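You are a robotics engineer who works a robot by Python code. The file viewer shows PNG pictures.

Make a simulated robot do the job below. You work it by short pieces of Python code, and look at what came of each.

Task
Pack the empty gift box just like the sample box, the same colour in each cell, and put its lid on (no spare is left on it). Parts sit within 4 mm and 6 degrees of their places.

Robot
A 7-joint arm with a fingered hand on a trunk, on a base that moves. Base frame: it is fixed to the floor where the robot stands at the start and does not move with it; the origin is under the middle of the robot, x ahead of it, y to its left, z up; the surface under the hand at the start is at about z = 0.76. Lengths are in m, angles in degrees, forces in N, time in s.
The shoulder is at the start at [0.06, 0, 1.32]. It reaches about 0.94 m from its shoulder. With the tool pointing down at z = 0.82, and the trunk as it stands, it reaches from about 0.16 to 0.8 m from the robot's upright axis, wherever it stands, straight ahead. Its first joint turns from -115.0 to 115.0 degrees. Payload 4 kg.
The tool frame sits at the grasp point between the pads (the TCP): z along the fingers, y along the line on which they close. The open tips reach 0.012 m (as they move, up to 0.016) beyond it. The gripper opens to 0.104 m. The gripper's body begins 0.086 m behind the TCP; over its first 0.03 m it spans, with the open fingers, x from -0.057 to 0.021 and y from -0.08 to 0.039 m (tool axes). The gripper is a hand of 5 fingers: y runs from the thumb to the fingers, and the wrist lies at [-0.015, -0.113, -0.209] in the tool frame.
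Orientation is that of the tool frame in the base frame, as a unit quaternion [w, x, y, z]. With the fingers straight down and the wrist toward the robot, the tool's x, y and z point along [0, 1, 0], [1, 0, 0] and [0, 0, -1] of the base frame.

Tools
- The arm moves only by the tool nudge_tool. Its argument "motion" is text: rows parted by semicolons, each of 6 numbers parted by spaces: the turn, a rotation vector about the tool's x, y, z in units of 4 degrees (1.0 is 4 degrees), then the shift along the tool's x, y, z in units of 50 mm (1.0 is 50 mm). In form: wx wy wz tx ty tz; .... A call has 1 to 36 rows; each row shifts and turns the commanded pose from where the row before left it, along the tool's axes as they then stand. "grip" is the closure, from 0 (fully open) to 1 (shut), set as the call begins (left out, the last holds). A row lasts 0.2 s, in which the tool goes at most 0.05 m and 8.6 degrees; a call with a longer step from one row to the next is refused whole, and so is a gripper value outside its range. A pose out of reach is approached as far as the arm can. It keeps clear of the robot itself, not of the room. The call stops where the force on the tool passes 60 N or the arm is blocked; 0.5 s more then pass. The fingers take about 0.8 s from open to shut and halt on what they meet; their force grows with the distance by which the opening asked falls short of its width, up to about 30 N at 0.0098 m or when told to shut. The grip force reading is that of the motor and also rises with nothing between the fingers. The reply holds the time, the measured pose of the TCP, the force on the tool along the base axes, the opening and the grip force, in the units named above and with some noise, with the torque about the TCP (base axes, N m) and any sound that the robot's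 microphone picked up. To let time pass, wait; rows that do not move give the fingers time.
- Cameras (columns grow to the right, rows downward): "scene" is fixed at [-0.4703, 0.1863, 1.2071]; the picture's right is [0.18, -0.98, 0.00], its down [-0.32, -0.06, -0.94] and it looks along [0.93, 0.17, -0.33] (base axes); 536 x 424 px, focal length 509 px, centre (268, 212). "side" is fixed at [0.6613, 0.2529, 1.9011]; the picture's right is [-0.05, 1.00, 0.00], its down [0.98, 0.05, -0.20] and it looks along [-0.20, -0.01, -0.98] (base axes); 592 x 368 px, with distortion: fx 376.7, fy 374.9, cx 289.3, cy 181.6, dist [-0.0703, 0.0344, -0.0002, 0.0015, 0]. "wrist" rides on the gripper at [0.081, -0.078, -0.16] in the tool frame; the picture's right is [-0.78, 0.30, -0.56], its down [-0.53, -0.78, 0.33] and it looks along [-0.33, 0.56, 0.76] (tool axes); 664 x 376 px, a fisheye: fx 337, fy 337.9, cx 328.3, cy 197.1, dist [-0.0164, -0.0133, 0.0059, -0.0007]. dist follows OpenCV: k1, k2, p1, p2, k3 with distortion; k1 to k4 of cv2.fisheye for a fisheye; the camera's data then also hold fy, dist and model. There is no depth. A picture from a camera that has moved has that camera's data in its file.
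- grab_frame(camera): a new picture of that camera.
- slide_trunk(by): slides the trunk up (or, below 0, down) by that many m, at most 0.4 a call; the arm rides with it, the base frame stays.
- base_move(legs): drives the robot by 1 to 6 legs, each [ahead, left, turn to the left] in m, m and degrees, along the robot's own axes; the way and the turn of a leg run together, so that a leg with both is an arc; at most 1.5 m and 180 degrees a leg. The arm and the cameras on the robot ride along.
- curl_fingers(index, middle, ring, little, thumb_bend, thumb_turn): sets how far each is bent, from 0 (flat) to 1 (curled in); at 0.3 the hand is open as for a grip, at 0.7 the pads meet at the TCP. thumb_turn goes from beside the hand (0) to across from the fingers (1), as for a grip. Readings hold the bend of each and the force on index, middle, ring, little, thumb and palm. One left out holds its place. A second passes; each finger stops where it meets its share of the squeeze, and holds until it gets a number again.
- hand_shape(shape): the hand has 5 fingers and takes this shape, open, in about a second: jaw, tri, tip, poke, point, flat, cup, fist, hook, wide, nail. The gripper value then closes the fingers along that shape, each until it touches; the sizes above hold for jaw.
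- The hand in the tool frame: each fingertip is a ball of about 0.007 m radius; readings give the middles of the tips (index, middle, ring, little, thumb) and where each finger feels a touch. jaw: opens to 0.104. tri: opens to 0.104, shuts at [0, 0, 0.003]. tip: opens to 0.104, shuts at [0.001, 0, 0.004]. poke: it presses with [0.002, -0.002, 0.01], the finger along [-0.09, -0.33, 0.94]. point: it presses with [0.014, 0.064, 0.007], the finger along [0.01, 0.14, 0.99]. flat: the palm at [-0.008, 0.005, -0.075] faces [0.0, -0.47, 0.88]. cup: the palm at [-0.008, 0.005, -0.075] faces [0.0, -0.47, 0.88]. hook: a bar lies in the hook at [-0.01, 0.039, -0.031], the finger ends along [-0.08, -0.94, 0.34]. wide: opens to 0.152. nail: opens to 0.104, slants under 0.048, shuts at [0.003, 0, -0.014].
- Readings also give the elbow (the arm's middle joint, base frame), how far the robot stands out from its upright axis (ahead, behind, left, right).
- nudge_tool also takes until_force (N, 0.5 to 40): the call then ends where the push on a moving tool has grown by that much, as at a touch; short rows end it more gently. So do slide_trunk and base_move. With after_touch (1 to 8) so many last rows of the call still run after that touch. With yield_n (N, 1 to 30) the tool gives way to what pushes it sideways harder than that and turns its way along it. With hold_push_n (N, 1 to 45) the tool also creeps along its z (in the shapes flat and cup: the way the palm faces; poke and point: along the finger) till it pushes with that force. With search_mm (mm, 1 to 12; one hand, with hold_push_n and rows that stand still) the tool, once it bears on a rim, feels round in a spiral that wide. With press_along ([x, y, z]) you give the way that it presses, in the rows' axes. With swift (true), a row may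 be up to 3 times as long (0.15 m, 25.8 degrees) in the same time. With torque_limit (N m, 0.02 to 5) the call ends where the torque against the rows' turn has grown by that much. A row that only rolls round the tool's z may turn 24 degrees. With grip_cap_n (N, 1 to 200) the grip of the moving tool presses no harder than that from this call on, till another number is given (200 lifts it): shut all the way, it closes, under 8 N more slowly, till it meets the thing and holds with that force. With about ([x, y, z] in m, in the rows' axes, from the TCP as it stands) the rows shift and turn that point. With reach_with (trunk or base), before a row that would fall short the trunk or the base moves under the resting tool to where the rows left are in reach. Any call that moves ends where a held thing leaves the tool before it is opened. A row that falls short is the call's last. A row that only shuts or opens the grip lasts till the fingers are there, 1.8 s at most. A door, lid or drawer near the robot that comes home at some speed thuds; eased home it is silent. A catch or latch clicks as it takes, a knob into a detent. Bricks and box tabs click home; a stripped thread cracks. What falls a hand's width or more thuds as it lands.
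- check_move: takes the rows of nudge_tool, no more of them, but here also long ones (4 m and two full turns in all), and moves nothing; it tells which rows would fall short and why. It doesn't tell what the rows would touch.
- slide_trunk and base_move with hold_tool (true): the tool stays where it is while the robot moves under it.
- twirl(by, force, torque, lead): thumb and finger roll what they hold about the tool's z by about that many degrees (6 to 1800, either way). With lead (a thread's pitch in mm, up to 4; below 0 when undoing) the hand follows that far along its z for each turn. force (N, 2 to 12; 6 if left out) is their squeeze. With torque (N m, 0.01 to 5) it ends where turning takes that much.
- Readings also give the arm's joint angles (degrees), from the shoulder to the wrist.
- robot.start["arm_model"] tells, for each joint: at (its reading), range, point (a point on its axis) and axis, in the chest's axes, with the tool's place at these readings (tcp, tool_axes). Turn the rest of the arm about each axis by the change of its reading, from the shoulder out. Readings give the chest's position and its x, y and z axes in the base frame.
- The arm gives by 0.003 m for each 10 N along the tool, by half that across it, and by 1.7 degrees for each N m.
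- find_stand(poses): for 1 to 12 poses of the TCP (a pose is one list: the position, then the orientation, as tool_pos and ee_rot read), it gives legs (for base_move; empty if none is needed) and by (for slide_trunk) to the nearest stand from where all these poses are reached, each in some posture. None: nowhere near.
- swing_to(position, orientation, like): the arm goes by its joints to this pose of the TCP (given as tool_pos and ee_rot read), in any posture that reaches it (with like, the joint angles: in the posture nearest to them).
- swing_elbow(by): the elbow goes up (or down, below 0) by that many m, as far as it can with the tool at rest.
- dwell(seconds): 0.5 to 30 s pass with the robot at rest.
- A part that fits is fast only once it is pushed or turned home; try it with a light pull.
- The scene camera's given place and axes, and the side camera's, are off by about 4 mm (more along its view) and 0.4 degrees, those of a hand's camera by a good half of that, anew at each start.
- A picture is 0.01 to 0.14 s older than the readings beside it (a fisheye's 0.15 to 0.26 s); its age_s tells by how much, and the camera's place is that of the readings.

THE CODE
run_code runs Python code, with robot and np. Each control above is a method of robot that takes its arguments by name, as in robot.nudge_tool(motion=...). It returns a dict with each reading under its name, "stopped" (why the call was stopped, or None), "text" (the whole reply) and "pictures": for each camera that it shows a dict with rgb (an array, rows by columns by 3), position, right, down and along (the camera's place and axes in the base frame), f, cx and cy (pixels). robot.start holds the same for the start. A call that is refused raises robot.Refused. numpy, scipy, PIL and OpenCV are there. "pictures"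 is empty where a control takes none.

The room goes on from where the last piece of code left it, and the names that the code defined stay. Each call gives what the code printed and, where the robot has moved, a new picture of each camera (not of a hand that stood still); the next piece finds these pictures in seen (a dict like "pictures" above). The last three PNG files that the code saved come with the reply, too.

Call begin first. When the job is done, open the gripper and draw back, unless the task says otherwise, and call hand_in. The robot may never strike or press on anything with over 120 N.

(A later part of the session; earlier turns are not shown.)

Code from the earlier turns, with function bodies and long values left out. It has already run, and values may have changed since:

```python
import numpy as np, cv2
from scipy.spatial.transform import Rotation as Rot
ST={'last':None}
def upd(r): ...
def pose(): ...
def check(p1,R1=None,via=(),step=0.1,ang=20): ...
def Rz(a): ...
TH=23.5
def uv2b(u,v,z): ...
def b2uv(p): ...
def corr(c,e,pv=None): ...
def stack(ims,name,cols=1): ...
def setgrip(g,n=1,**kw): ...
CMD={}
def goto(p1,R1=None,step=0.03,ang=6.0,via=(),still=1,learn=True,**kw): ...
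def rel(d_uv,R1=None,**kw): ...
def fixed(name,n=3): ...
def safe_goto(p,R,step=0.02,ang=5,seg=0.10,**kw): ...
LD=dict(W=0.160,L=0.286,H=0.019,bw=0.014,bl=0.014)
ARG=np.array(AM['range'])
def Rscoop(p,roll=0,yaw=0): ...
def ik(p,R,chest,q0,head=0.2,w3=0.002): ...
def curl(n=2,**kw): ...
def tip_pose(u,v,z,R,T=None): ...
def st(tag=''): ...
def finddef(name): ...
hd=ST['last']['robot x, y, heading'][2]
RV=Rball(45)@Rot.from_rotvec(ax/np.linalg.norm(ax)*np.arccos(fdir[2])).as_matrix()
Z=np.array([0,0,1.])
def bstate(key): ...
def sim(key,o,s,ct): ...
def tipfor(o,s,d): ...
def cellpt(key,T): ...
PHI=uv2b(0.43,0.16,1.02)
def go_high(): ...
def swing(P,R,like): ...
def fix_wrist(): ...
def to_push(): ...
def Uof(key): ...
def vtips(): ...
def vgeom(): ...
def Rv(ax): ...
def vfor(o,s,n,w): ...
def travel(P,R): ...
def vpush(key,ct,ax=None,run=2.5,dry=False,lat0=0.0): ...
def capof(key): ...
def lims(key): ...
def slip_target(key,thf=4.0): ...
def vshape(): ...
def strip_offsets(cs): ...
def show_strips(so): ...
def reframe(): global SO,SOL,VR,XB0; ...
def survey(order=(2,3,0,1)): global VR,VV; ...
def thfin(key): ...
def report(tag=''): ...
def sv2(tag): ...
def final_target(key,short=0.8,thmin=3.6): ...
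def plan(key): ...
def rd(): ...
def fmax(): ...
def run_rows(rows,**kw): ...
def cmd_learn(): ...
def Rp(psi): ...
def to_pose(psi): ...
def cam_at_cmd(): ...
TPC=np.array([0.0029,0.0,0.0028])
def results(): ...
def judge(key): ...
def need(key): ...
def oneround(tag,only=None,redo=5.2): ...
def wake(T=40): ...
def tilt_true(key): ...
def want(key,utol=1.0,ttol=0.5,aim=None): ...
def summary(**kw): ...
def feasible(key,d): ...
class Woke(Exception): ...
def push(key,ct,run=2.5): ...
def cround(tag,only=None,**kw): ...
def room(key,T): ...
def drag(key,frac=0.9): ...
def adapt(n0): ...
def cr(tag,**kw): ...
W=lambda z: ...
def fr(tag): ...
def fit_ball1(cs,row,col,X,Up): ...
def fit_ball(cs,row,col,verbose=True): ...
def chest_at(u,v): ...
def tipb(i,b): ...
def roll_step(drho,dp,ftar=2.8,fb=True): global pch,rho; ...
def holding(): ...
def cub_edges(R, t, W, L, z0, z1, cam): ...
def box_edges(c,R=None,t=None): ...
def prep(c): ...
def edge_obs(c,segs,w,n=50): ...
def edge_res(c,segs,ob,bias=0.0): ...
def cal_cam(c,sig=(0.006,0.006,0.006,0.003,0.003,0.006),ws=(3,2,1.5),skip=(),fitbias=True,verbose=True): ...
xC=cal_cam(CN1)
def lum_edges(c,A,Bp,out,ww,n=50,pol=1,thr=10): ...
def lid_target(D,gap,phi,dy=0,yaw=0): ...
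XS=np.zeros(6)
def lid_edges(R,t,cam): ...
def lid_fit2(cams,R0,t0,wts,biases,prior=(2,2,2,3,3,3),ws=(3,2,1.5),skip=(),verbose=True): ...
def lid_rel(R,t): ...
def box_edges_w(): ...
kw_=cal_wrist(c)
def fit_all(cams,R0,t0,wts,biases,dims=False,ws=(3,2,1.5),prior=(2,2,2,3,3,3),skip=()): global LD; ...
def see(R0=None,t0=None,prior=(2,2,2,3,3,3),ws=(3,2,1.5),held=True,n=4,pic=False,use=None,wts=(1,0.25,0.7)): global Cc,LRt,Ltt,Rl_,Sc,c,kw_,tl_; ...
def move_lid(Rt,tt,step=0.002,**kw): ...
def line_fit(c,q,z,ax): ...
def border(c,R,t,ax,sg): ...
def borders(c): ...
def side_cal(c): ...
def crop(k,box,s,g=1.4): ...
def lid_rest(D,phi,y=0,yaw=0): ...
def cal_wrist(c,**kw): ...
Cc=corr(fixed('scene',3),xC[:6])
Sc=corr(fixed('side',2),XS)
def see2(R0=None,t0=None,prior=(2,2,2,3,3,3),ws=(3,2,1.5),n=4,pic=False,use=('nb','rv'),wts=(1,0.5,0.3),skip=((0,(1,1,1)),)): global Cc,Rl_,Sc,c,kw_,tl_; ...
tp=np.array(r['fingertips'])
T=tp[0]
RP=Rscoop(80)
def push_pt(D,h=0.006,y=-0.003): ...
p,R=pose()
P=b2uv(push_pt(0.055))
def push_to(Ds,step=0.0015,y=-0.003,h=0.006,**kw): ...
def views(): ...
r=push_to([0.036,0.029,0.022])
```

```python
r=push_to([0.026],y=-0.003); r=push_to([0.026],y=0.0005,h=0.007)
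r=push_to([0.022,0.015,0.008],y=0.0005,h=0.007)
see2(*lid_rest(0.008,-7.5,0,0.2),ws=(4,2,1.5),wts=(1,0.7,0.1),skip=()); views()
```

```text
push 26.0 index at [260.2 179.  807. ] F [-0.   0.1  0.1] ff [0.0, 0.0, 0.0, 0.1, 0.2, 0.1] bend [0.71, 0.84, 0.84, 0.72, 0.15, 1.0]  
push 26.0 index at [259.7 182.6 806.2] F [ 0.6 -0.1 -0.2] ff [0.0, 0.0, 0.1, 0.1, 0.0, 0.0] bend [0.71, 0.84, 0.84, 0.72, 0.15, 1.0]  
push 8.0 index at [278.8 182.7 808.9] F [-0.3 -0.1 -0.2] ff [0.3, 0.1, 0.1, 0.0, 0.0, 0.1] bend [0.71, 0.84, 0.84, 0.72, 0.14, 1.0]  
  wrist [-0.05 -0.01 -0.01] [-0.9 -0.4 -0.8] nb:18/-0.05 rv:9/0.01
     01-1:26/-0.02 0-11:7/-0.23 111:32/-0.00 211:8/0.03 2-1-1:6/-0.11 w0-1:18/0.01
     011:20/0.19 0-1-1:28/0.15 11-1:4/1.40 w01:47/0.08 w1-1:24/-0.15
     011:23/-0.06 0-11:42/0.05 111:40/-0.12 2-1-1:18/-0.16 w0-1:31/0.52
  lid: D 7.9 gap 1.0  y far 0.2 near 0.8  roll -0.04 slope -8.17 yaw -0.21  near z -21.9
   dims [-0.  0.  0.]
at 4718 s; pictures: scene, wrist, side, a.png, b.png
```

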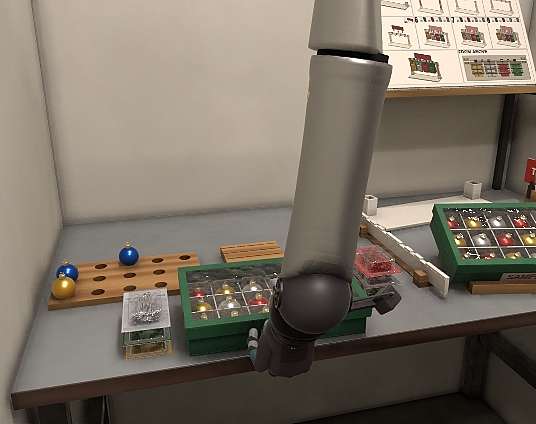

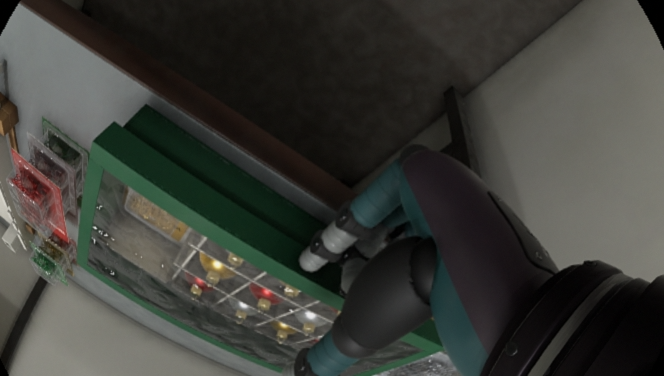

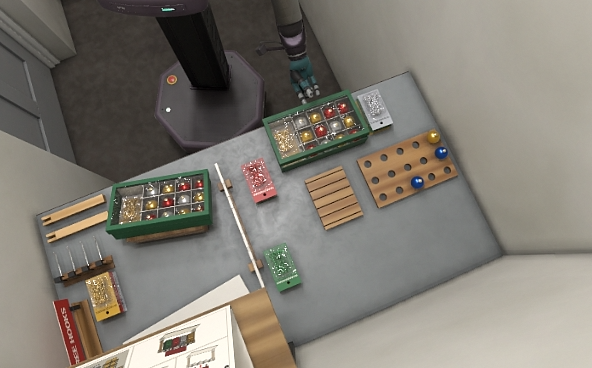

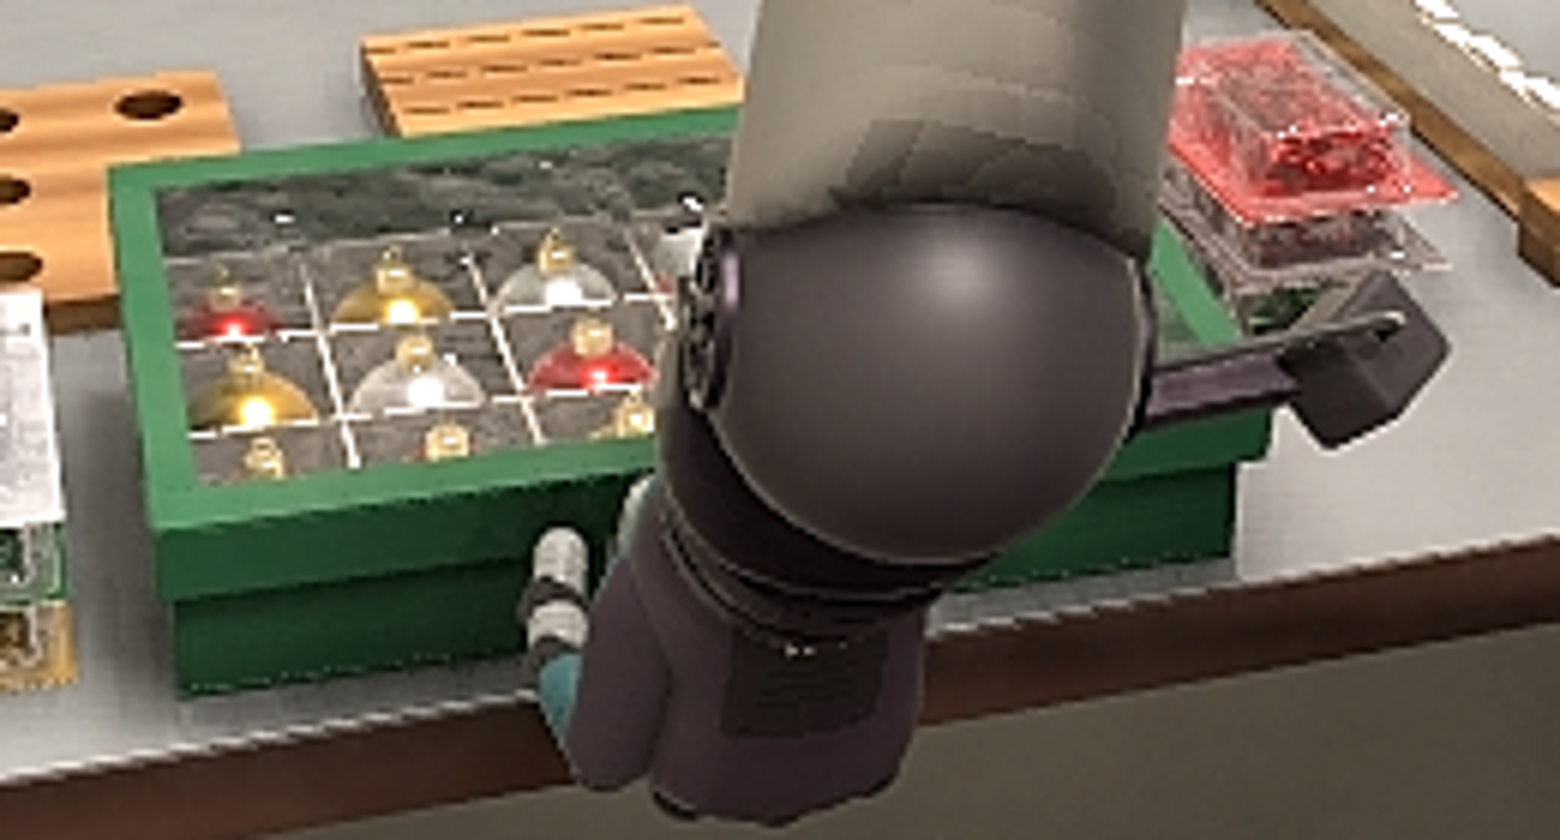

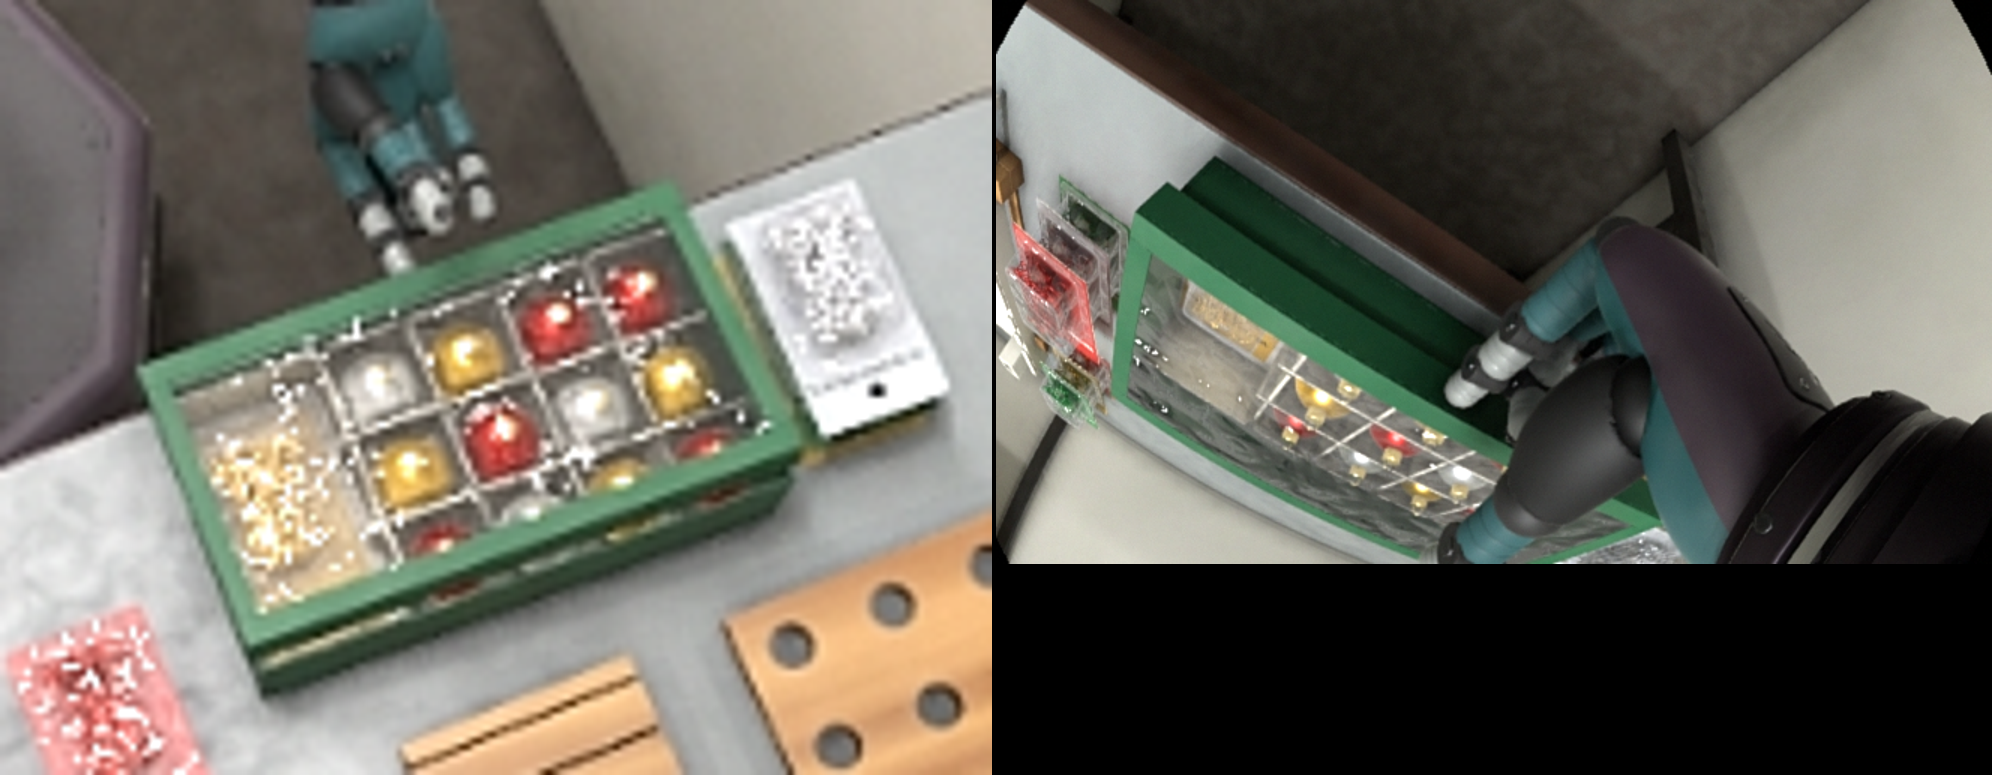

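```python
REF8=Cc
def far_row(k):
    g=k['rgb'].astype(float); col=g[255:285,200:212].mean(1); gr=col[:,1]-0.5*(col[:,0]+col[:,2]); i=np.argmax(gr>18); return 255+i-(gr[i]-18)/(gr[i]-gr[i-1])
print(far_row(Cc)); f0=far_row(Cc)
for D in (0.0045,0.003,0.002,0.001,0.0):
    r=push_to([D],y=0.0005,h=0.007,step=0.0007); k=fixed('scene',2); f=far_row(k); print('   far edge row',round(f,2),[l for l in r['text'].split('\n') if 'sound' in l])
    if f>f0+2.5 or r['finger forces'][0]>0.7: break
dropped=f>f0+2.5
R0,t0=(lid_target(0,-0.019,0) if dropped else lid_rest(D,-7.5))
see2(R0,t0,ws=(4,2,1.5),wts=(1,0.7,0.15),skip=()); views()
```

```text
264.3973063973064
push 4.5 index at [280.9 182.6 809. ] F [-0.6  0.  -0.1] ff [0.1, 0.0, 0.1, 0.0, 0.0, 0.0] bend [0.71, 0.84, 0.84, 0.72, 0.14, 1.0]  
   far edge row 263.5 []
push 3.0 index at [283.5 182.3 809.7] F [-0.  -0.2 -0. ] ff [0.1, 0.0, 0.1, 0.0, 0.0, 0.0] bend [0.71, 0.84, 0.84, 0.72, 0.14, 1.0]  
   far edge row 263.04 []
push 2.0 index at [283.5 182.3 809.7] F [-0.  -0.2  0.1] ff [0.1, 0.0, 0.1, 0.0, 0.0, 0.0] bend [0.71, 0.84, 0.84, 0.72, 0.14, 1.0]  
   far edge row 263.0 []
push 1.0 index at [286.4 182.  811.4] F [-0.1 -0.3  0.1] ff [0.1, 0.0, 0.0, 0.0, 0.1, 0.0] bend [0.71, 0.84, 0.84, 0.72, 0.14, 1.0]  
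   far edge row 262.81 []
push 0.0 index at [287.  183.2 811.4] F [-0.1 -0.1  0.3] ff [0.0, 0.0, 0.0, 0.0, 0.1, 0.0] bend [0.71, 0.84, 0.84, 0.72, 0.14, 1.0]  
   far edge row 272.06 []
  wrist [-0.02 -0.01 -0.06] [-1.  -0.3 -0.9] nb:41/-0.01 rv:27/-0.01
     01-1:20/-0.29 0-11:12/-0.44 111:32/-0.01 211:8/0.09 2-1-1:5/-0.05 w0-1:21/-0.01
     011:24/0.50 0-1-1:32/0.21 11-1:4/1.19 211:6/0.19 w01:28/0.19 w1-1:22/-0.17
     011:42/-1.09 0-11:40/0.63 111:42/0.14 2-1-1:19/-0.68 w0-1:35/0.89
  lid: D 0.2 gap -18.9  y far 0.8 near 1.1  roll 0.24 slope -0.25 yaw -0.10  near z -19.6
   dims [-0. -0. -0.]
at 4723 s; pictures: scene, wrist, side, a.png, b.png
```

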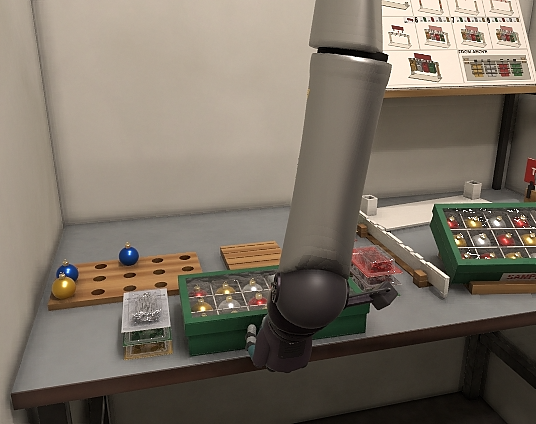

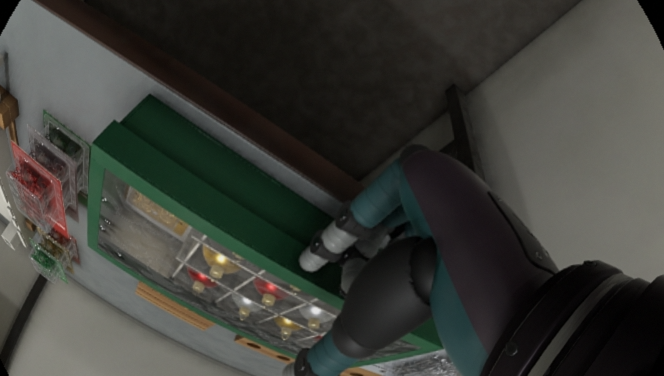

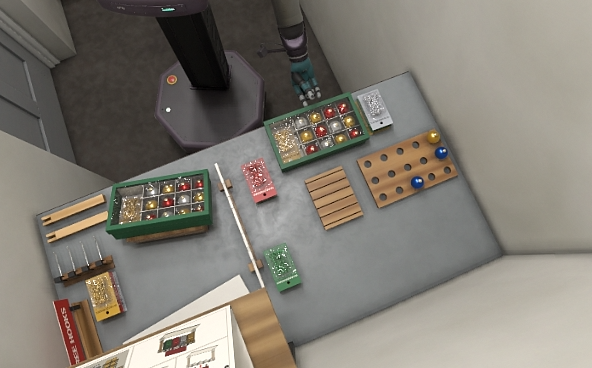

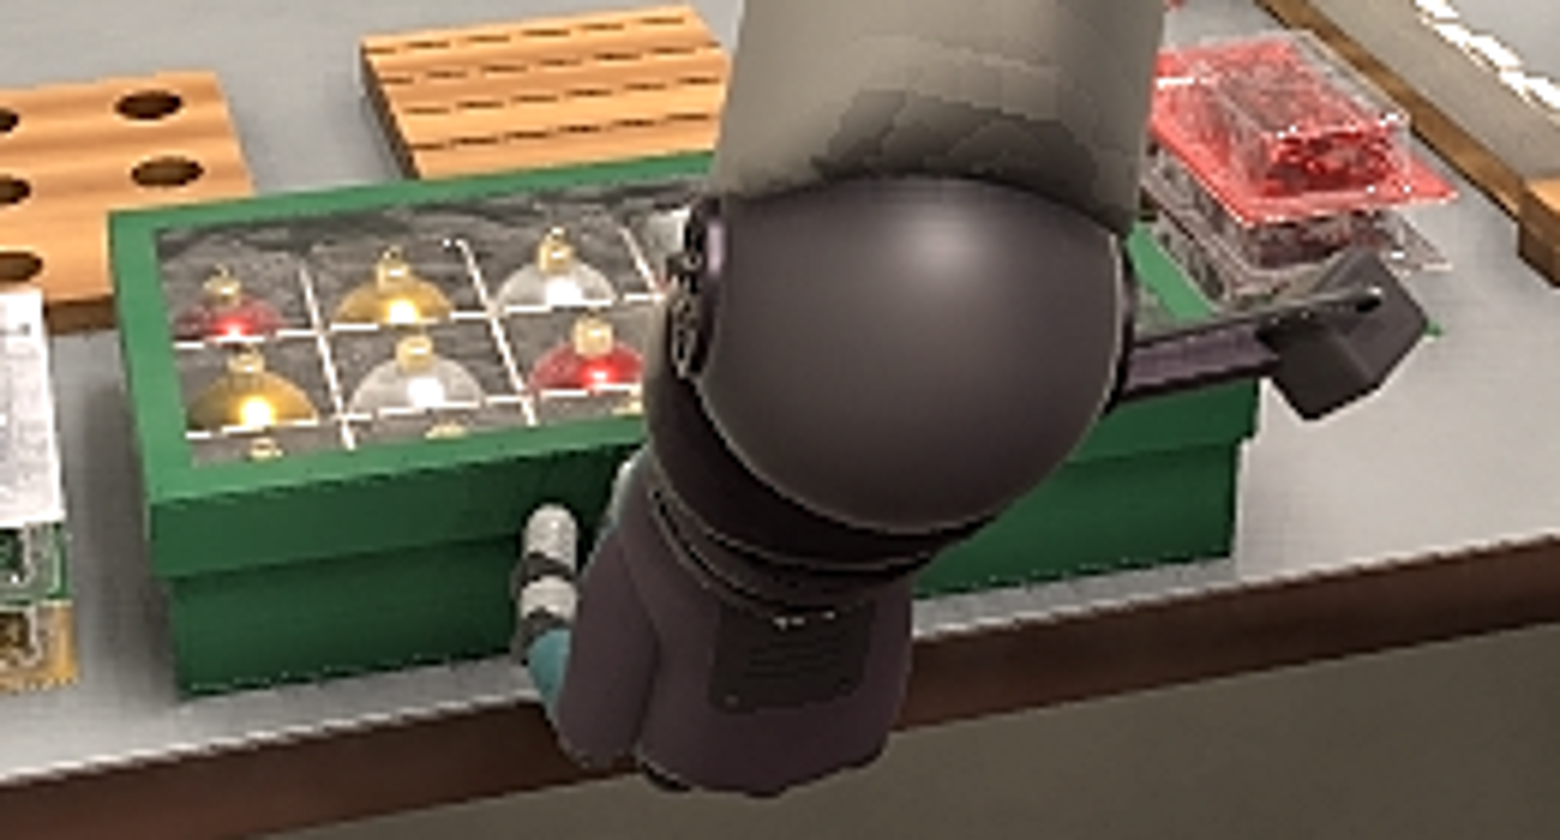

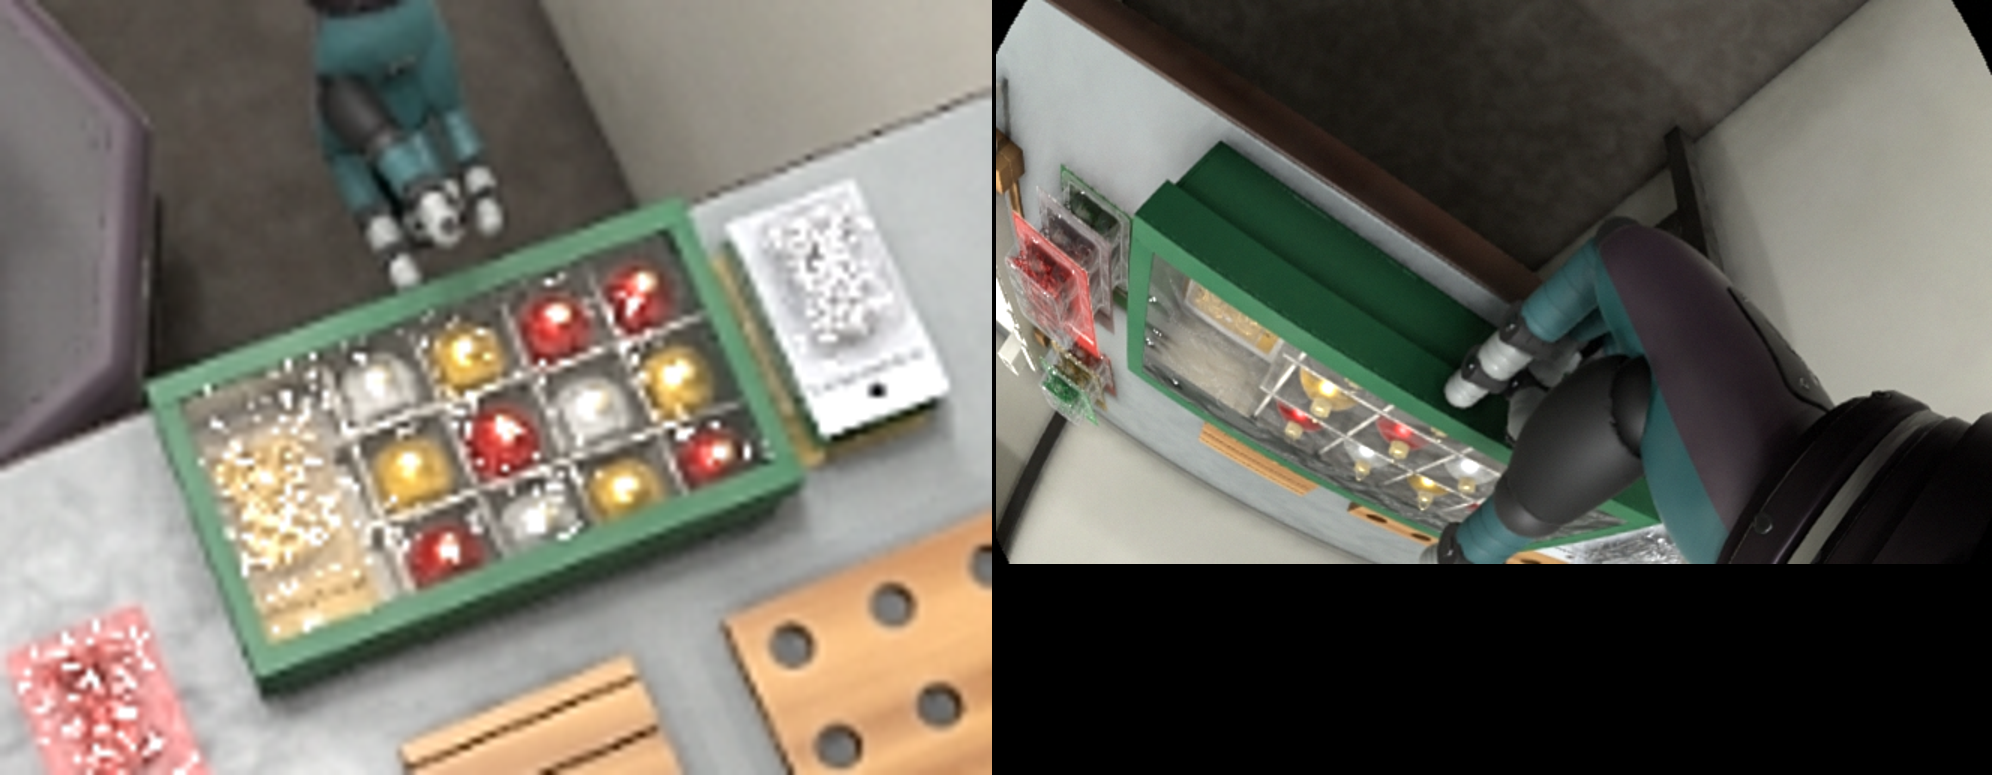

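```python
r=rel([-0.03,0,0],step=0.005); st('back')
r=rel([-0.02,0,0.03],step=0.01); st('back')
r=safe_goto(CMD['p']+np.array([0,0,0.13]),CMD['R']); st('up'); print(r['joint angles'],b2uv(r['elbow']))
see2(*lid_target(0,-0.019,0),ws=(3,2,1.5),wts=(1,0.7,0.15),skip=())
crop(Cc,(160,240,420,380),6).save('a.png'); stack([crop(Sc,(240,60,400,185),6.2),crop(Sc,(80,140,240,265),6.2)],'b.png',2)
for n in ['go_high','swing','fix_wrist','to_push','Rdown','Rball','survey','summary']:
    print(finddef(n))
```

```text
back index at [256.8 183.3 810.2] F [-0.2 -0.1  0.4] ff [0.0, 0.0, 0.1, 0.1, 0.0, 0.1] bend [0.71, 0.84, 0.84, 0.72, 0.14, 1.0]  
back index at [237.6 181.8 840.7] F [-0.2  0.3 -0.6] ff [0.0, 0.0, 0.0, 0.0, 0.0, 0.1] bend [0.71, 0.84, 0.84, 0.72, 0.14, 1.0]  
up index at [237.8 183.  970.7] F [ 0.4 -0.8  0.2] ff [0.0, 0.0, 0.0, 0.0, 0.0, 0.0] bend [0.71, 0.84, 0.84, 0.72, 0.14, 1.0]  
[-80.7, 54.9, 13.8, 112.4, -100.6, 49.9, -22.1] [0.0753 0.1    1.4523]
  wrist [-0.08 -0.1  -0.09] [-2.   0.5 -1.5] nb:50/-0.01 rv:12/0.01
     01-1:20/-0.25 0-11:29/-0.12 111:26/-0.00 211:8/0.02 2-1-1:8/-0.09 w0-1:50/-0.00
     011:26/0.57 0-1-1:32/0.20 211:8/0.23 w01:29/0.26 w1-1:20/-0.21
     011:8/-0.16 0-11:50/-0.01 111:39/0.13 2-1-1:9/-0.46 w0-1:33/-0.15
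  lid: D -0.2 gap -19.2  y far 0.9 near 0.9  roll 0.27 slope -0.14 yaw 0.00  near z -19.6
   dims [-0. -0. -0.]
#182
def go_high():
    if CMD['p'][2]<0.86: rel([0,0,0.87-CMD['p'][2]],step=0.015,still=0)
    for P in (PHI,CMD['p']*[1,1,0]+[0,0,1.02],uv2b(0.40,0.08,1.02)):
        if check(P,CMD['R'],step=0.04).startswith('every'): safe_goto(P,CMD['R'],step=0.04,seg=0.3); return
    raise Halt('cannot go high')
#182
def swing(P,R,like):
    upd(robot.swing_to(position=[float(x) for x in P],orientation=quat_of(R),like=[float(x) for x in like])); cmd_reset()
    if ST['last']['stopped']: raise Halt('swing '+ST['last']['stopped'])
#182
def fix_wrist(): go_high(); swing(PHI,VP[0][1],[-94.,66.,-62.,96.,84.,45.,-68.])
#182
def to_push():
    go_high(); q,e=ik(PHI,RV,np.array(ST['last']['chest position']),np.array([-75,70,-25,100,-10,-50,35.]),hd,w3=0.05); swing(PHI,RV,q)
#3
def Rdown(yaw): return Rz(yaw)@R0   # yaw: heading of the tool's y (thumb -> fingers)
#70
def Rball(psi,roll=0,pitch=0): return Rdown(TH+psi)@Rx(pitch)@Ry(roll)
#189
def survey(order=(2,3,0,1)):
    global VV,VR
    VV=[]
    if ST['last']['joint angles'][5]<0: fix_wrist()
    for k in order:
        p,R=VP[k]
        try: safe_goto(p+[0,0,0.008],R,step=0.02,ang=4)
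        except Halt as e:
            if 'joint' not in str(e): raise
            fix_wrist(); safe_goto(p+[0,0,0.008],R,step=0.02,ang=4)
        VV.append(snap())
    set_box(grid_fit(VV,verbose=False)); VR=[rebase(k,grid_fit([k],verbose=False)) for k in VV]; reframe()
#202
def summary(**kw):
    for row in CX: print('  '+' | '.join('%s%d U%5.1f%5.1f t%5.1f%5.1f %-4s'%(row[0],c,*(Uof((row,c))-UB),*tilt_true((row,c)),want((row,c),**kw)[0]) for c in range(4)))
at 4729 s; pictures: scene, wrist, side, a.png, b.png
```

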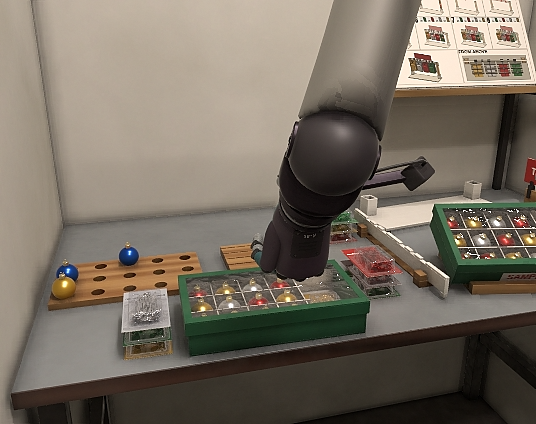

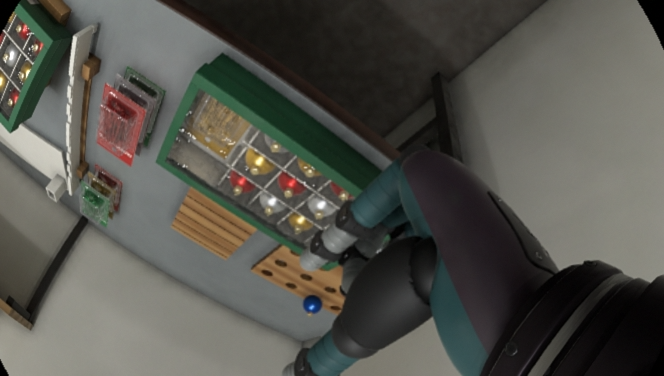

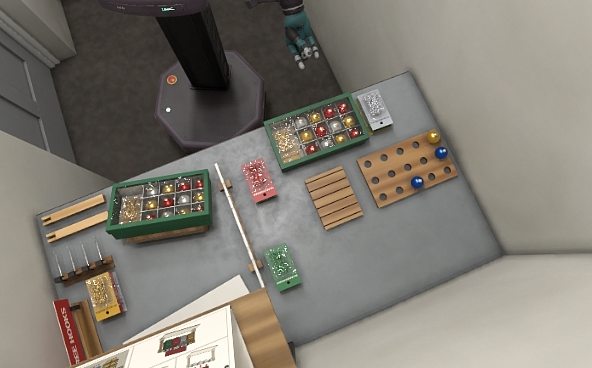

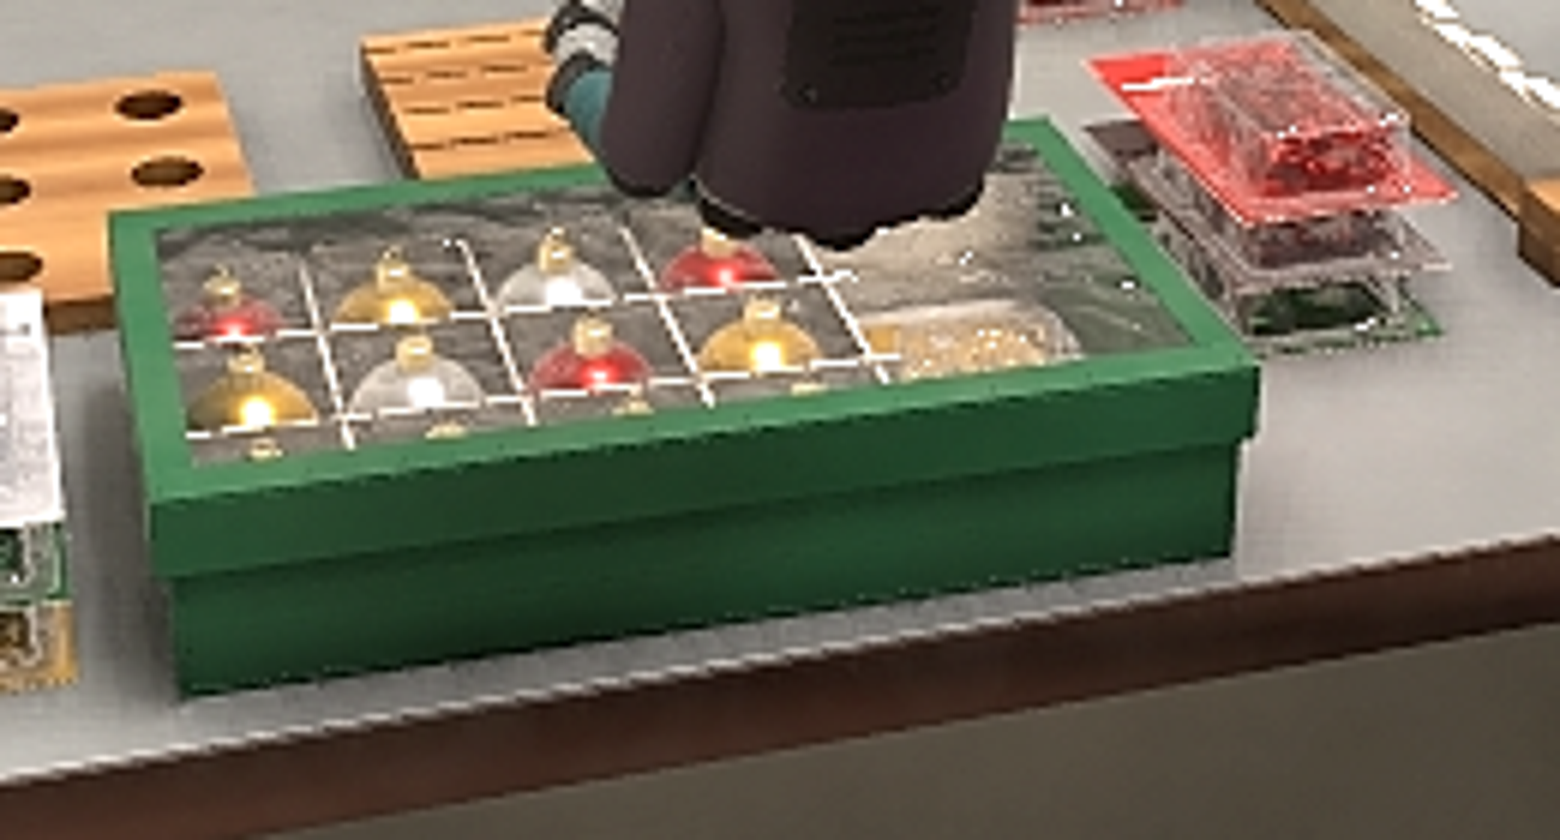

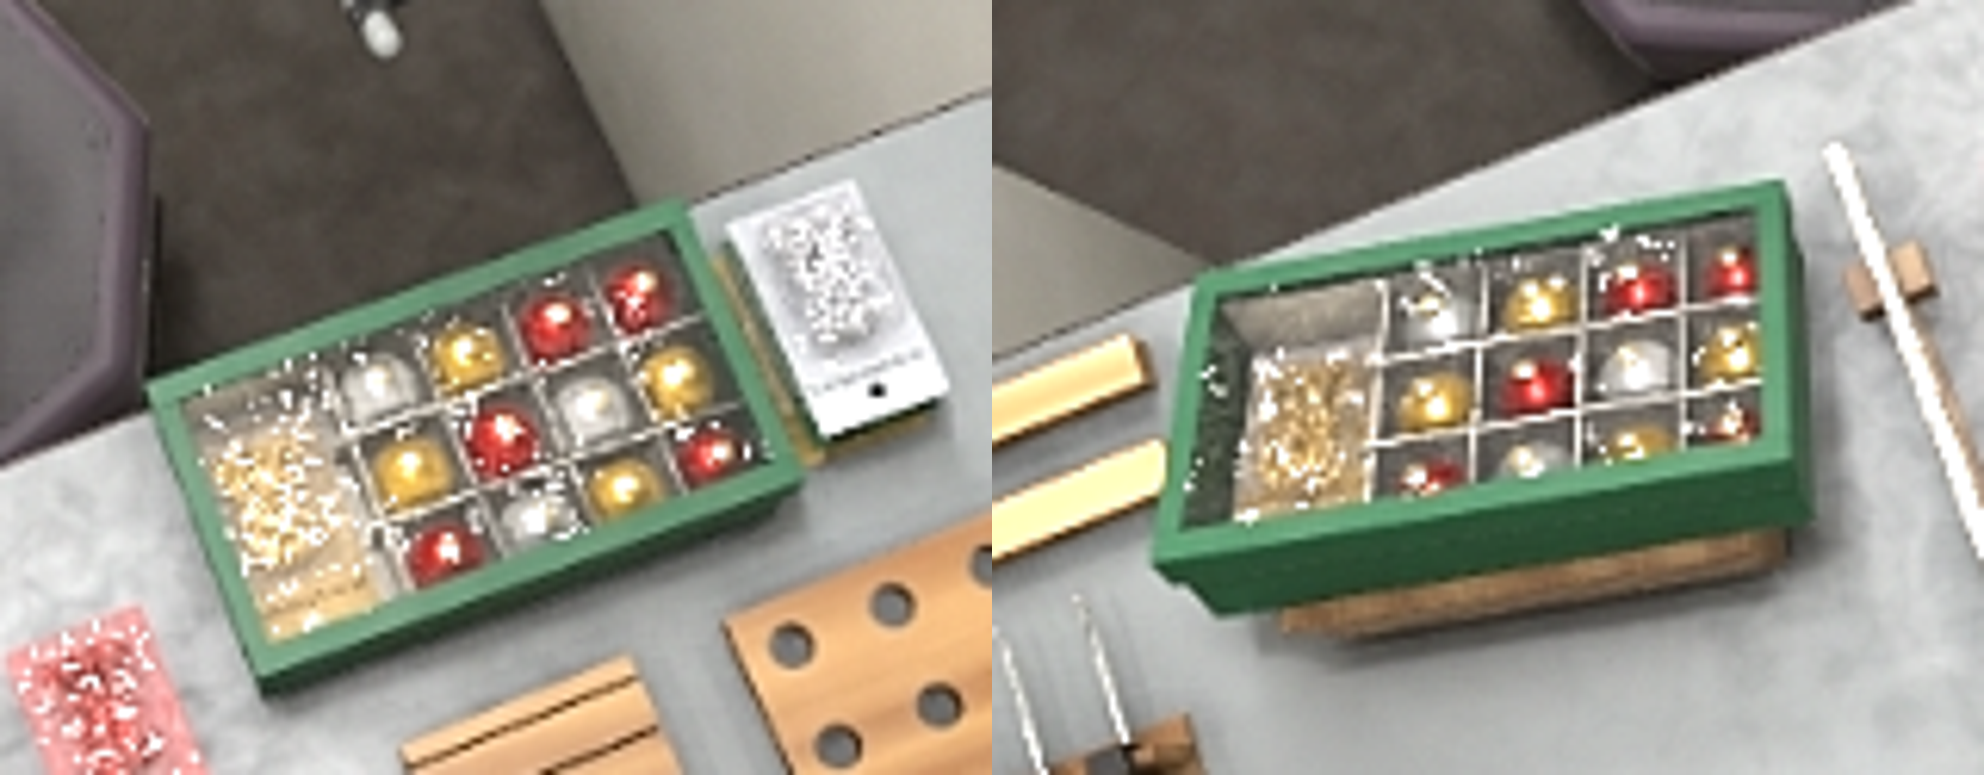

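```python
REFC=corr(fixed('scene',6),xC[:6]); REFS=corr(fixed('side',6),XS)
print('PHI',b2uv(PHI),'TPC',TPC); print((Rz(-TH)@RV).round(2)); print((Rz(-TH)@CMD['R']).round(2))
print(np.degrees(Rot.from_matrix(RV@CMD['R'].T).magnitude()))
for pit in (60,45,30,20,10):
    R1=Rscoop(pit); print(pit,check(tip_pose(0.33,0.182,0.96,R1,np.array([0.002,-0.002,0.003])),R1,step=0.02,ang=5).split('\n')[0][:300])
print(finddef('ik')); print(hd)
print(finddef('drag'))
```

```text
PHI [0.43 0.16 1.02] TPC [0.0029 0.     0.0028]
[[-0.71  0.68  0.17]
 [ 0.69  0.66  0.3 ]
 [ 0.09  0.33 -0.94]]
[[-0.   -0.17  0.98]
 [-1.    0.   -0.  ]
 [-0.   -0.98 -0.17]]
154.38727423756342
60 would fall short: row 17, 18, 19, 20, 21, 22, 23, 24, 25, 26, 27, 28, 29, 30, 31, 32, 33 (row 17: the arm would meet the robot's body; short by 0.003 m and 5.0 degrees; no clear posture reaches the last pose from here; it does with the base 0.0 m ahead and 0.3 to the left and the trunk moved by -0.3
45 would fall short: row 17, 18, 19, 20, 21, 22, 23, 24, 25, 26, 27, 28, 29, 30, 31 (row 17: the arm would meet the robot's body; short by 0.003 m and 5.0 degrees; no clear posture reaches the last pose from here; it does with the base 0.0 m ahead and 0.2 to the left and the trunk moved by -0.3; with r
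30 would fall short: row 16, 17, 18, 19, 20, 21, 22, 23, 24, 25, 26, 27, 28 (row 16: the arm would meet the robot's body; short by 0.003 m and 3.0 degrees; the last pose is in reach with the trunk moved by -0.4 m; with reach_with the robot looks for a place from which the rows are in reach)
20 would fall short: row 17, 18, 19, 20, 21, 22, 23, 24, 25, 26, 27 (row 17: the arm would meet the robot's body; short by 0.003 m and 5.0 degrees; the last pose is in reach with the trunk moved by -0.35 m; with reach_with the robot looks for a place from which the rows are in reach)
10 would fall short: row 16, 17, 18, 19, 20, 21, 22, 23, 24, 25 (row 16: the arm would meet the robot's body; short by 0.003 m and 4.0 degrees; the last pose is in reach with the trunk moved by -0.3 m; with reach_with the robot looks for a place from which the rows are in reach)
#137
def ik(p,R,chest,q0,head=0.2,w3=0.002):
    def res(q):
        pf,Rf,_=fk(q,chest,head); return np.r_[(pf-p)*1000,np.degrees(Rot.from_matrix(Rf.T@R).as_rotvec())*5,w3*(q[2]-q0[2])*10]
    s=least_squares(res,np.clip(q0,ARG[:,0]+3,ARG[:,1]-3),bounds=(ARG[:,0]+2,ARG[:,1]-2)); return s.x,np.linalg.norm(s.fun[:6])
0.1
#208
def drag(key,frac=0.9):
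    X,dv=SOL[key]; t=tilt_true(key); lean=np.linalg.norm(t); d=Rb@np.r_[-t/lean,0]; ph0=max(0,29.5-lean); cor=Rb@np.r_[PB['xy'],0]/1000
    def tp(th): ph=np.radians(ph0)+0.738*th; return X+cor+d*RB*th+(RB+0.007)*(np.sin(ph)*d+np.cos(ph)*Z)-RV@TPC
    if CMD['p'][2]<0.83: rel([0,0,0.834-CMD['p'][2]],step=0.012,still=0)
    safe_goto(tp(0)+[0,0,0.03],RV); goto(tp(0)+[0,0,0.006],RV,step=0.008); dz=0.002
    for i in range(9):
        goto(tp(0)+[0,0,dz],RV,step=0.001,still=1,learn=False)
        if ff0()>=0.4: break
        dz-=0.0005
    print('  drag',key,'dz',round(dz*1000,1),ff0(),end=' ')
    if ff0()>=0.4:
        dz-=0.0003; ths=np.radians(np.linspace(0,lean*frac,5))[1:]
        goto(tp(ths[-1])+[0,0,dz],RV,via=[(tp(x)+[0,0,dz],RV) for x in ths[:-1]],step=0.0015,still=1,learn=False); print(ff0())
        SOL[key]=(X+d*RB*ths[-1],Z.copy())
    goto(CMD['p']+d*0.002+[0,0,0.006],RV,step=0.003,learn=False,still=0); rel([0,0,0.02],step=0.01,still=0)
at 4729 s; pictures: scene, wrist, side
```

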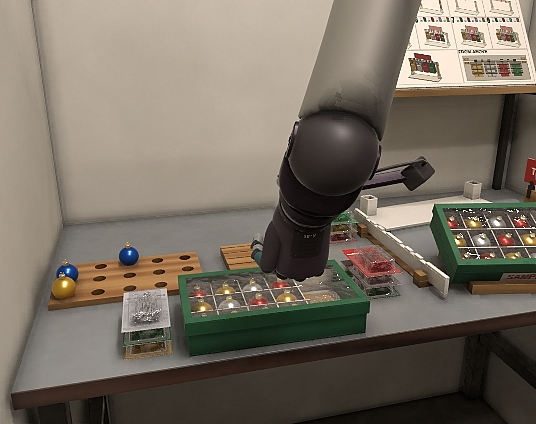

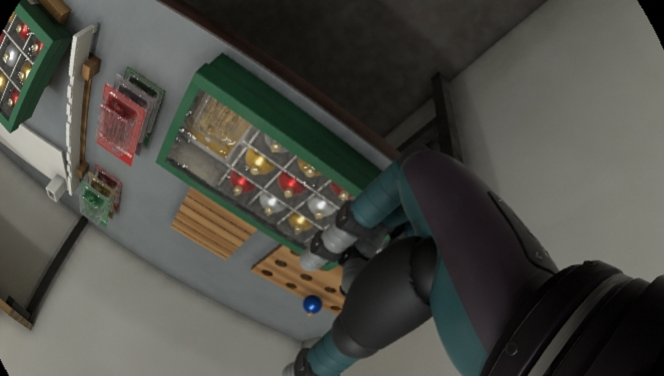

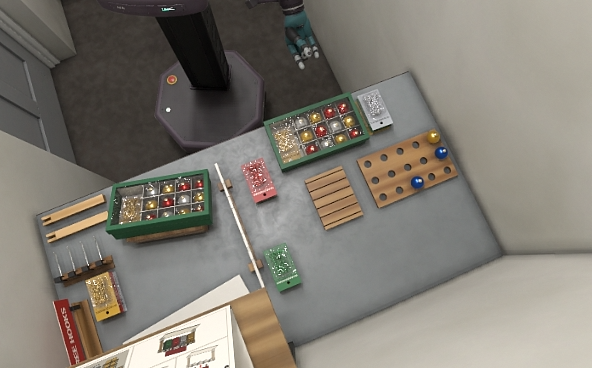

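```python
R0=np.array([[0,1,0],[1,0,0],[0,0,-1.]]); print(np.abs(Rscoop(80)-RP).max())
for pit in (60,45,30,20,10):
    R1=Rscoop(pit); print(pit,check(tip_pose(0.33,0.182,0.96,R1,np.array([0.002,-0.002,0.003])),R1,step=0.02,ang=5).split('\n')[0][:300])
ch=np.array(ST['last']['chest position']); q=np.array(ST['last']['joint angles']); print(ARG.T)
fd=np.array([-0.09,-0.33,0.94])
for pit in (60,45,30,20,10,0,-20):
  for yaw in (0,-45,-90):
    R1=Rz(yaw)@Rscoop(pit); qq,e=ik(tip_pose(0.37,0.182,0.83,R1,TPC),R1,ch,q,0.3,w3=0.05); print(pit,yaw,qq.round(0),round(e,1),'finger',(Rz(-TH)@R1@fd).round(2))
```

```text
0.0
60 every row is in reach
45 every row is in reach
30 every row is in reach
20 every row is in reach
10 every row is in reach
[[-112.  -18. -147.    2. -164. -115. -172.]
 [ 112.  155.  147.  152.  164.  115.  172.]]
60 0 [-60.  74.  14.  85. -86.  27. -62.] 0.0 finger [ 0.98  0.09 -0.18]
60 -45 [-65.  82.  14.  61. -51.  50. -54.] 0.0 finger [ 0.76 -0.63 -0.18]
60 -90 [-64.  96.  14.  25. -32.  77. -37.] 0.0 finger [ 0.09 -0.98 -0.18]
45 0 [ -56.   73.   14.   78.  -39.   29. -110.] 0.0 finger [ 0.9   0.09 -0.43]
45 -45 [-59.  78.  14.  64. -32.  43. -72.] 0.0 finger [ 0.7  -0.57 -0.43]
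45 -90 [-57.  84.  14.  48. -25.  55. -38.] 0.0 finger [ 0.09 -0.9  -0.43]
30 0 [ -53.   76.   14.   66.  -13.   45. -136.] 0.0 finger [ 0.76  0.09 -0.65]
30 -45 [-52.  77.  14.  63. -10.  42. -95.] 0.0 finger [ 0.6  -0.47 -0.65]
30 -90 [-51.  78.  14.  62. -12.  38. -50.] 0.0 finger [ 0.09 -0.76 -0.65]
20 0 [ -52.   80.   14.   56.   -5.   59. -144.] 0.0 finger [ 0.63  0.09 -0.77]
20 -45 [ -49.   78.   14.   60.    4.   47. -109.] 0.0 finger [ 0.51 -0.38 -0.77]
20 -90 [-47.  75.  14.  68.   4.  29. -67.] 0.0 finger [ 0.09 -0.63 -0.77]
10 0 [ -51.   87.   14.   42.   -0.   75. -149.] 0.0 finger [ 0.49  0.09 -0.87]
10 -45 [ -45.   81.   14.   56.   15.   54. -120.] 0.0 finger [ 0.41 -0.28 -0.87]
10 -90 [-42.  75.  14.  73.  28.  25. -93.] 0.0 finger [ 0.09 -0.49 -0.87]
0 0 [ -52.   98.   14.   19.    4.   95. -150.] 0.0 finger [ 0.33  0.09 -0.94]
0 -45 [ -42.   85.   14.   50.   23.   63. -127.] 0.0 finger [ 0.3  -0.17 -0.94]
0 -90 [ -38.   76.   14.   76. -127.  -28.   60.] 0.0 finger [ 0.09 -0.33 -0.94]
-20 0 [ -51.  108.   14.    4.   13.  113. -150.] 48.5 finger [-0.01  0.09 -1.  ]
-20 -45 [ -39.   99.   14.   29. -145.  -85.   49.] 0.0 finger [ 0.06  0.07 -1.  ]
-20 -90 [ -31.   82.   14.   75. -103.  -44.   31.] 0.0 finger [ 0.09  0.01 -1.  ]
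at 4729 s; pictures: scene, wrist, side
```

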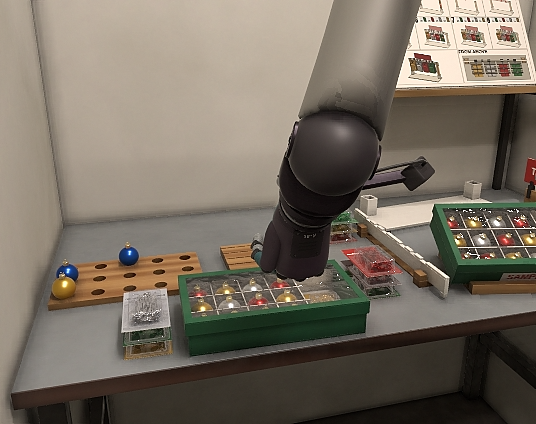

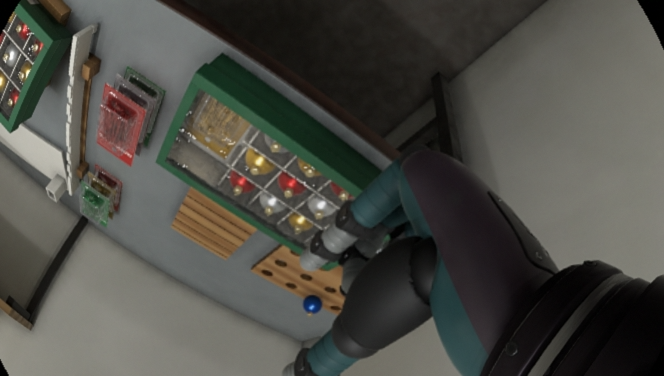

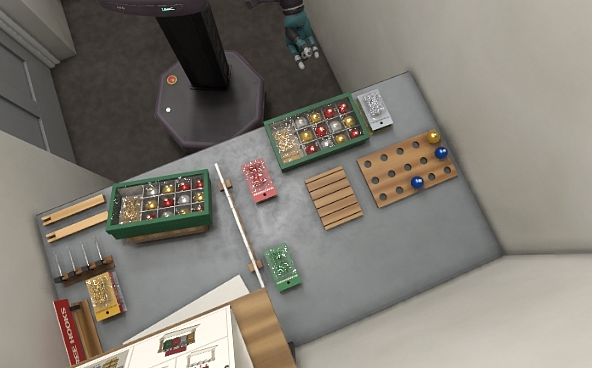

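```python
def align(R):
    f=R@(fd/np.linalg.norm(fd)); ax=np.cross(f,-Z); return Rot.from_rotvec(ax/np.linalg.norm(ax)*np.arccos(-f[2])).as_matrix()@R
RQ=align(Rz(-100)@Rscoop(-20))
way=[(uv2b(0.30,0.17,0.97),Rz(-35)@Rscoop(55)),(uv2b(0.35,0.17,0.96),Rz(-70)@Rscoop(25)),(uv2b(0.37,0.18,0.94),Rz(-85)@Rscoop(0)),(uv2b(0.37,0.18,0.92),RQ)]
print(check(*way[-1],via=way[:-1],step=0.04,ang=7)[:400])
upd(robot.hand_shape(shape='poke')); 
for P_,R_ in way:
    r=safe_goto(P_,R_,step=0.02,ang=5); print(r['joint angles'],b2uv(r['elbow']))
r=setgrip(1.0,n=5) if False else r
print(r['text'])
```

```text
every row is in reach
fingertips at the last pose, as now bent (base frame): [[0.261, 0.311, 0.917], [0.282, 0.294, 0.938], [0.298, 0.295, 0.941], [0.311, 0.32, 0.927], [0.287, 0.25, 0.9]]
[-56.5, 56.2, 26.6, 90.8, -56.6, 50.3, -53.8] [0.163  0.0178 1.4458]
[-34.0, 63.5, 38.9, 78.7, -32.2, 46.1, -57.1] [ 0.2292 -0.0834  1.4073]
[-15.8, 73.9, 50.9, 82.6, -23.2, 30.0, -65.4] [ 0.2518 -0.1852  1.346 ]
[-0.5, 90.2, 60.8, 88.7, -19.9, 15.7, -72.6] [ 0.2421 -0.2786  1.2485]
time: 4739.8
tool_pos: [0.2682, 0.3145, 0.9182]
ee_rot: [-0.065, -0.109, 0.979, 0.16]
wrist_force: [-0.2, 0.8, -0.7]
torque: [0.02, 0.04, 0.03]
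gripper_width: 0.0002
gripper_force: 0.1
shape: poke
bend: [0.71, 0.93, 0.95, 0.96, 1.0, 1.0]
finger forces: [0.0, 0.1, 0.1, 0.1, 0.0, 0.0]
fingertips: [[0.0019, 0.0016, 0.0029], [-0.009, -0.0038, -0.0472], [-0.025, -0.0067, -0.0544], [-0.0376, -0.0089, -0.0625], [0.0061, -0.0031, -0.0413]]
joint angles: [-0.5, 90.2, 60.8, 88.7, -19.9, 15.7, -72.6]
elbow: [0.3331, -0.159, 1.2485]
joints allow a turn about the tool's z of: [360.0, -140.0]
trunk travel left (down, up): [-0.831, 0.159]
robot x, y, heading: [-0.0764, -0.1616, 0.3]
stands out: [0.474, 0.276, 0.511, 0.276]
chest position: [-0.0761, -0.1601, 1.2516]
chest axes: [[1.0, 0.0027, -0.0017], [-0.0027, 1.0, -0.0015], [0.0017, 0.0015, 1.0]]
stops so far: 1
at 4740 s; pictures: scene, wrist, side
```

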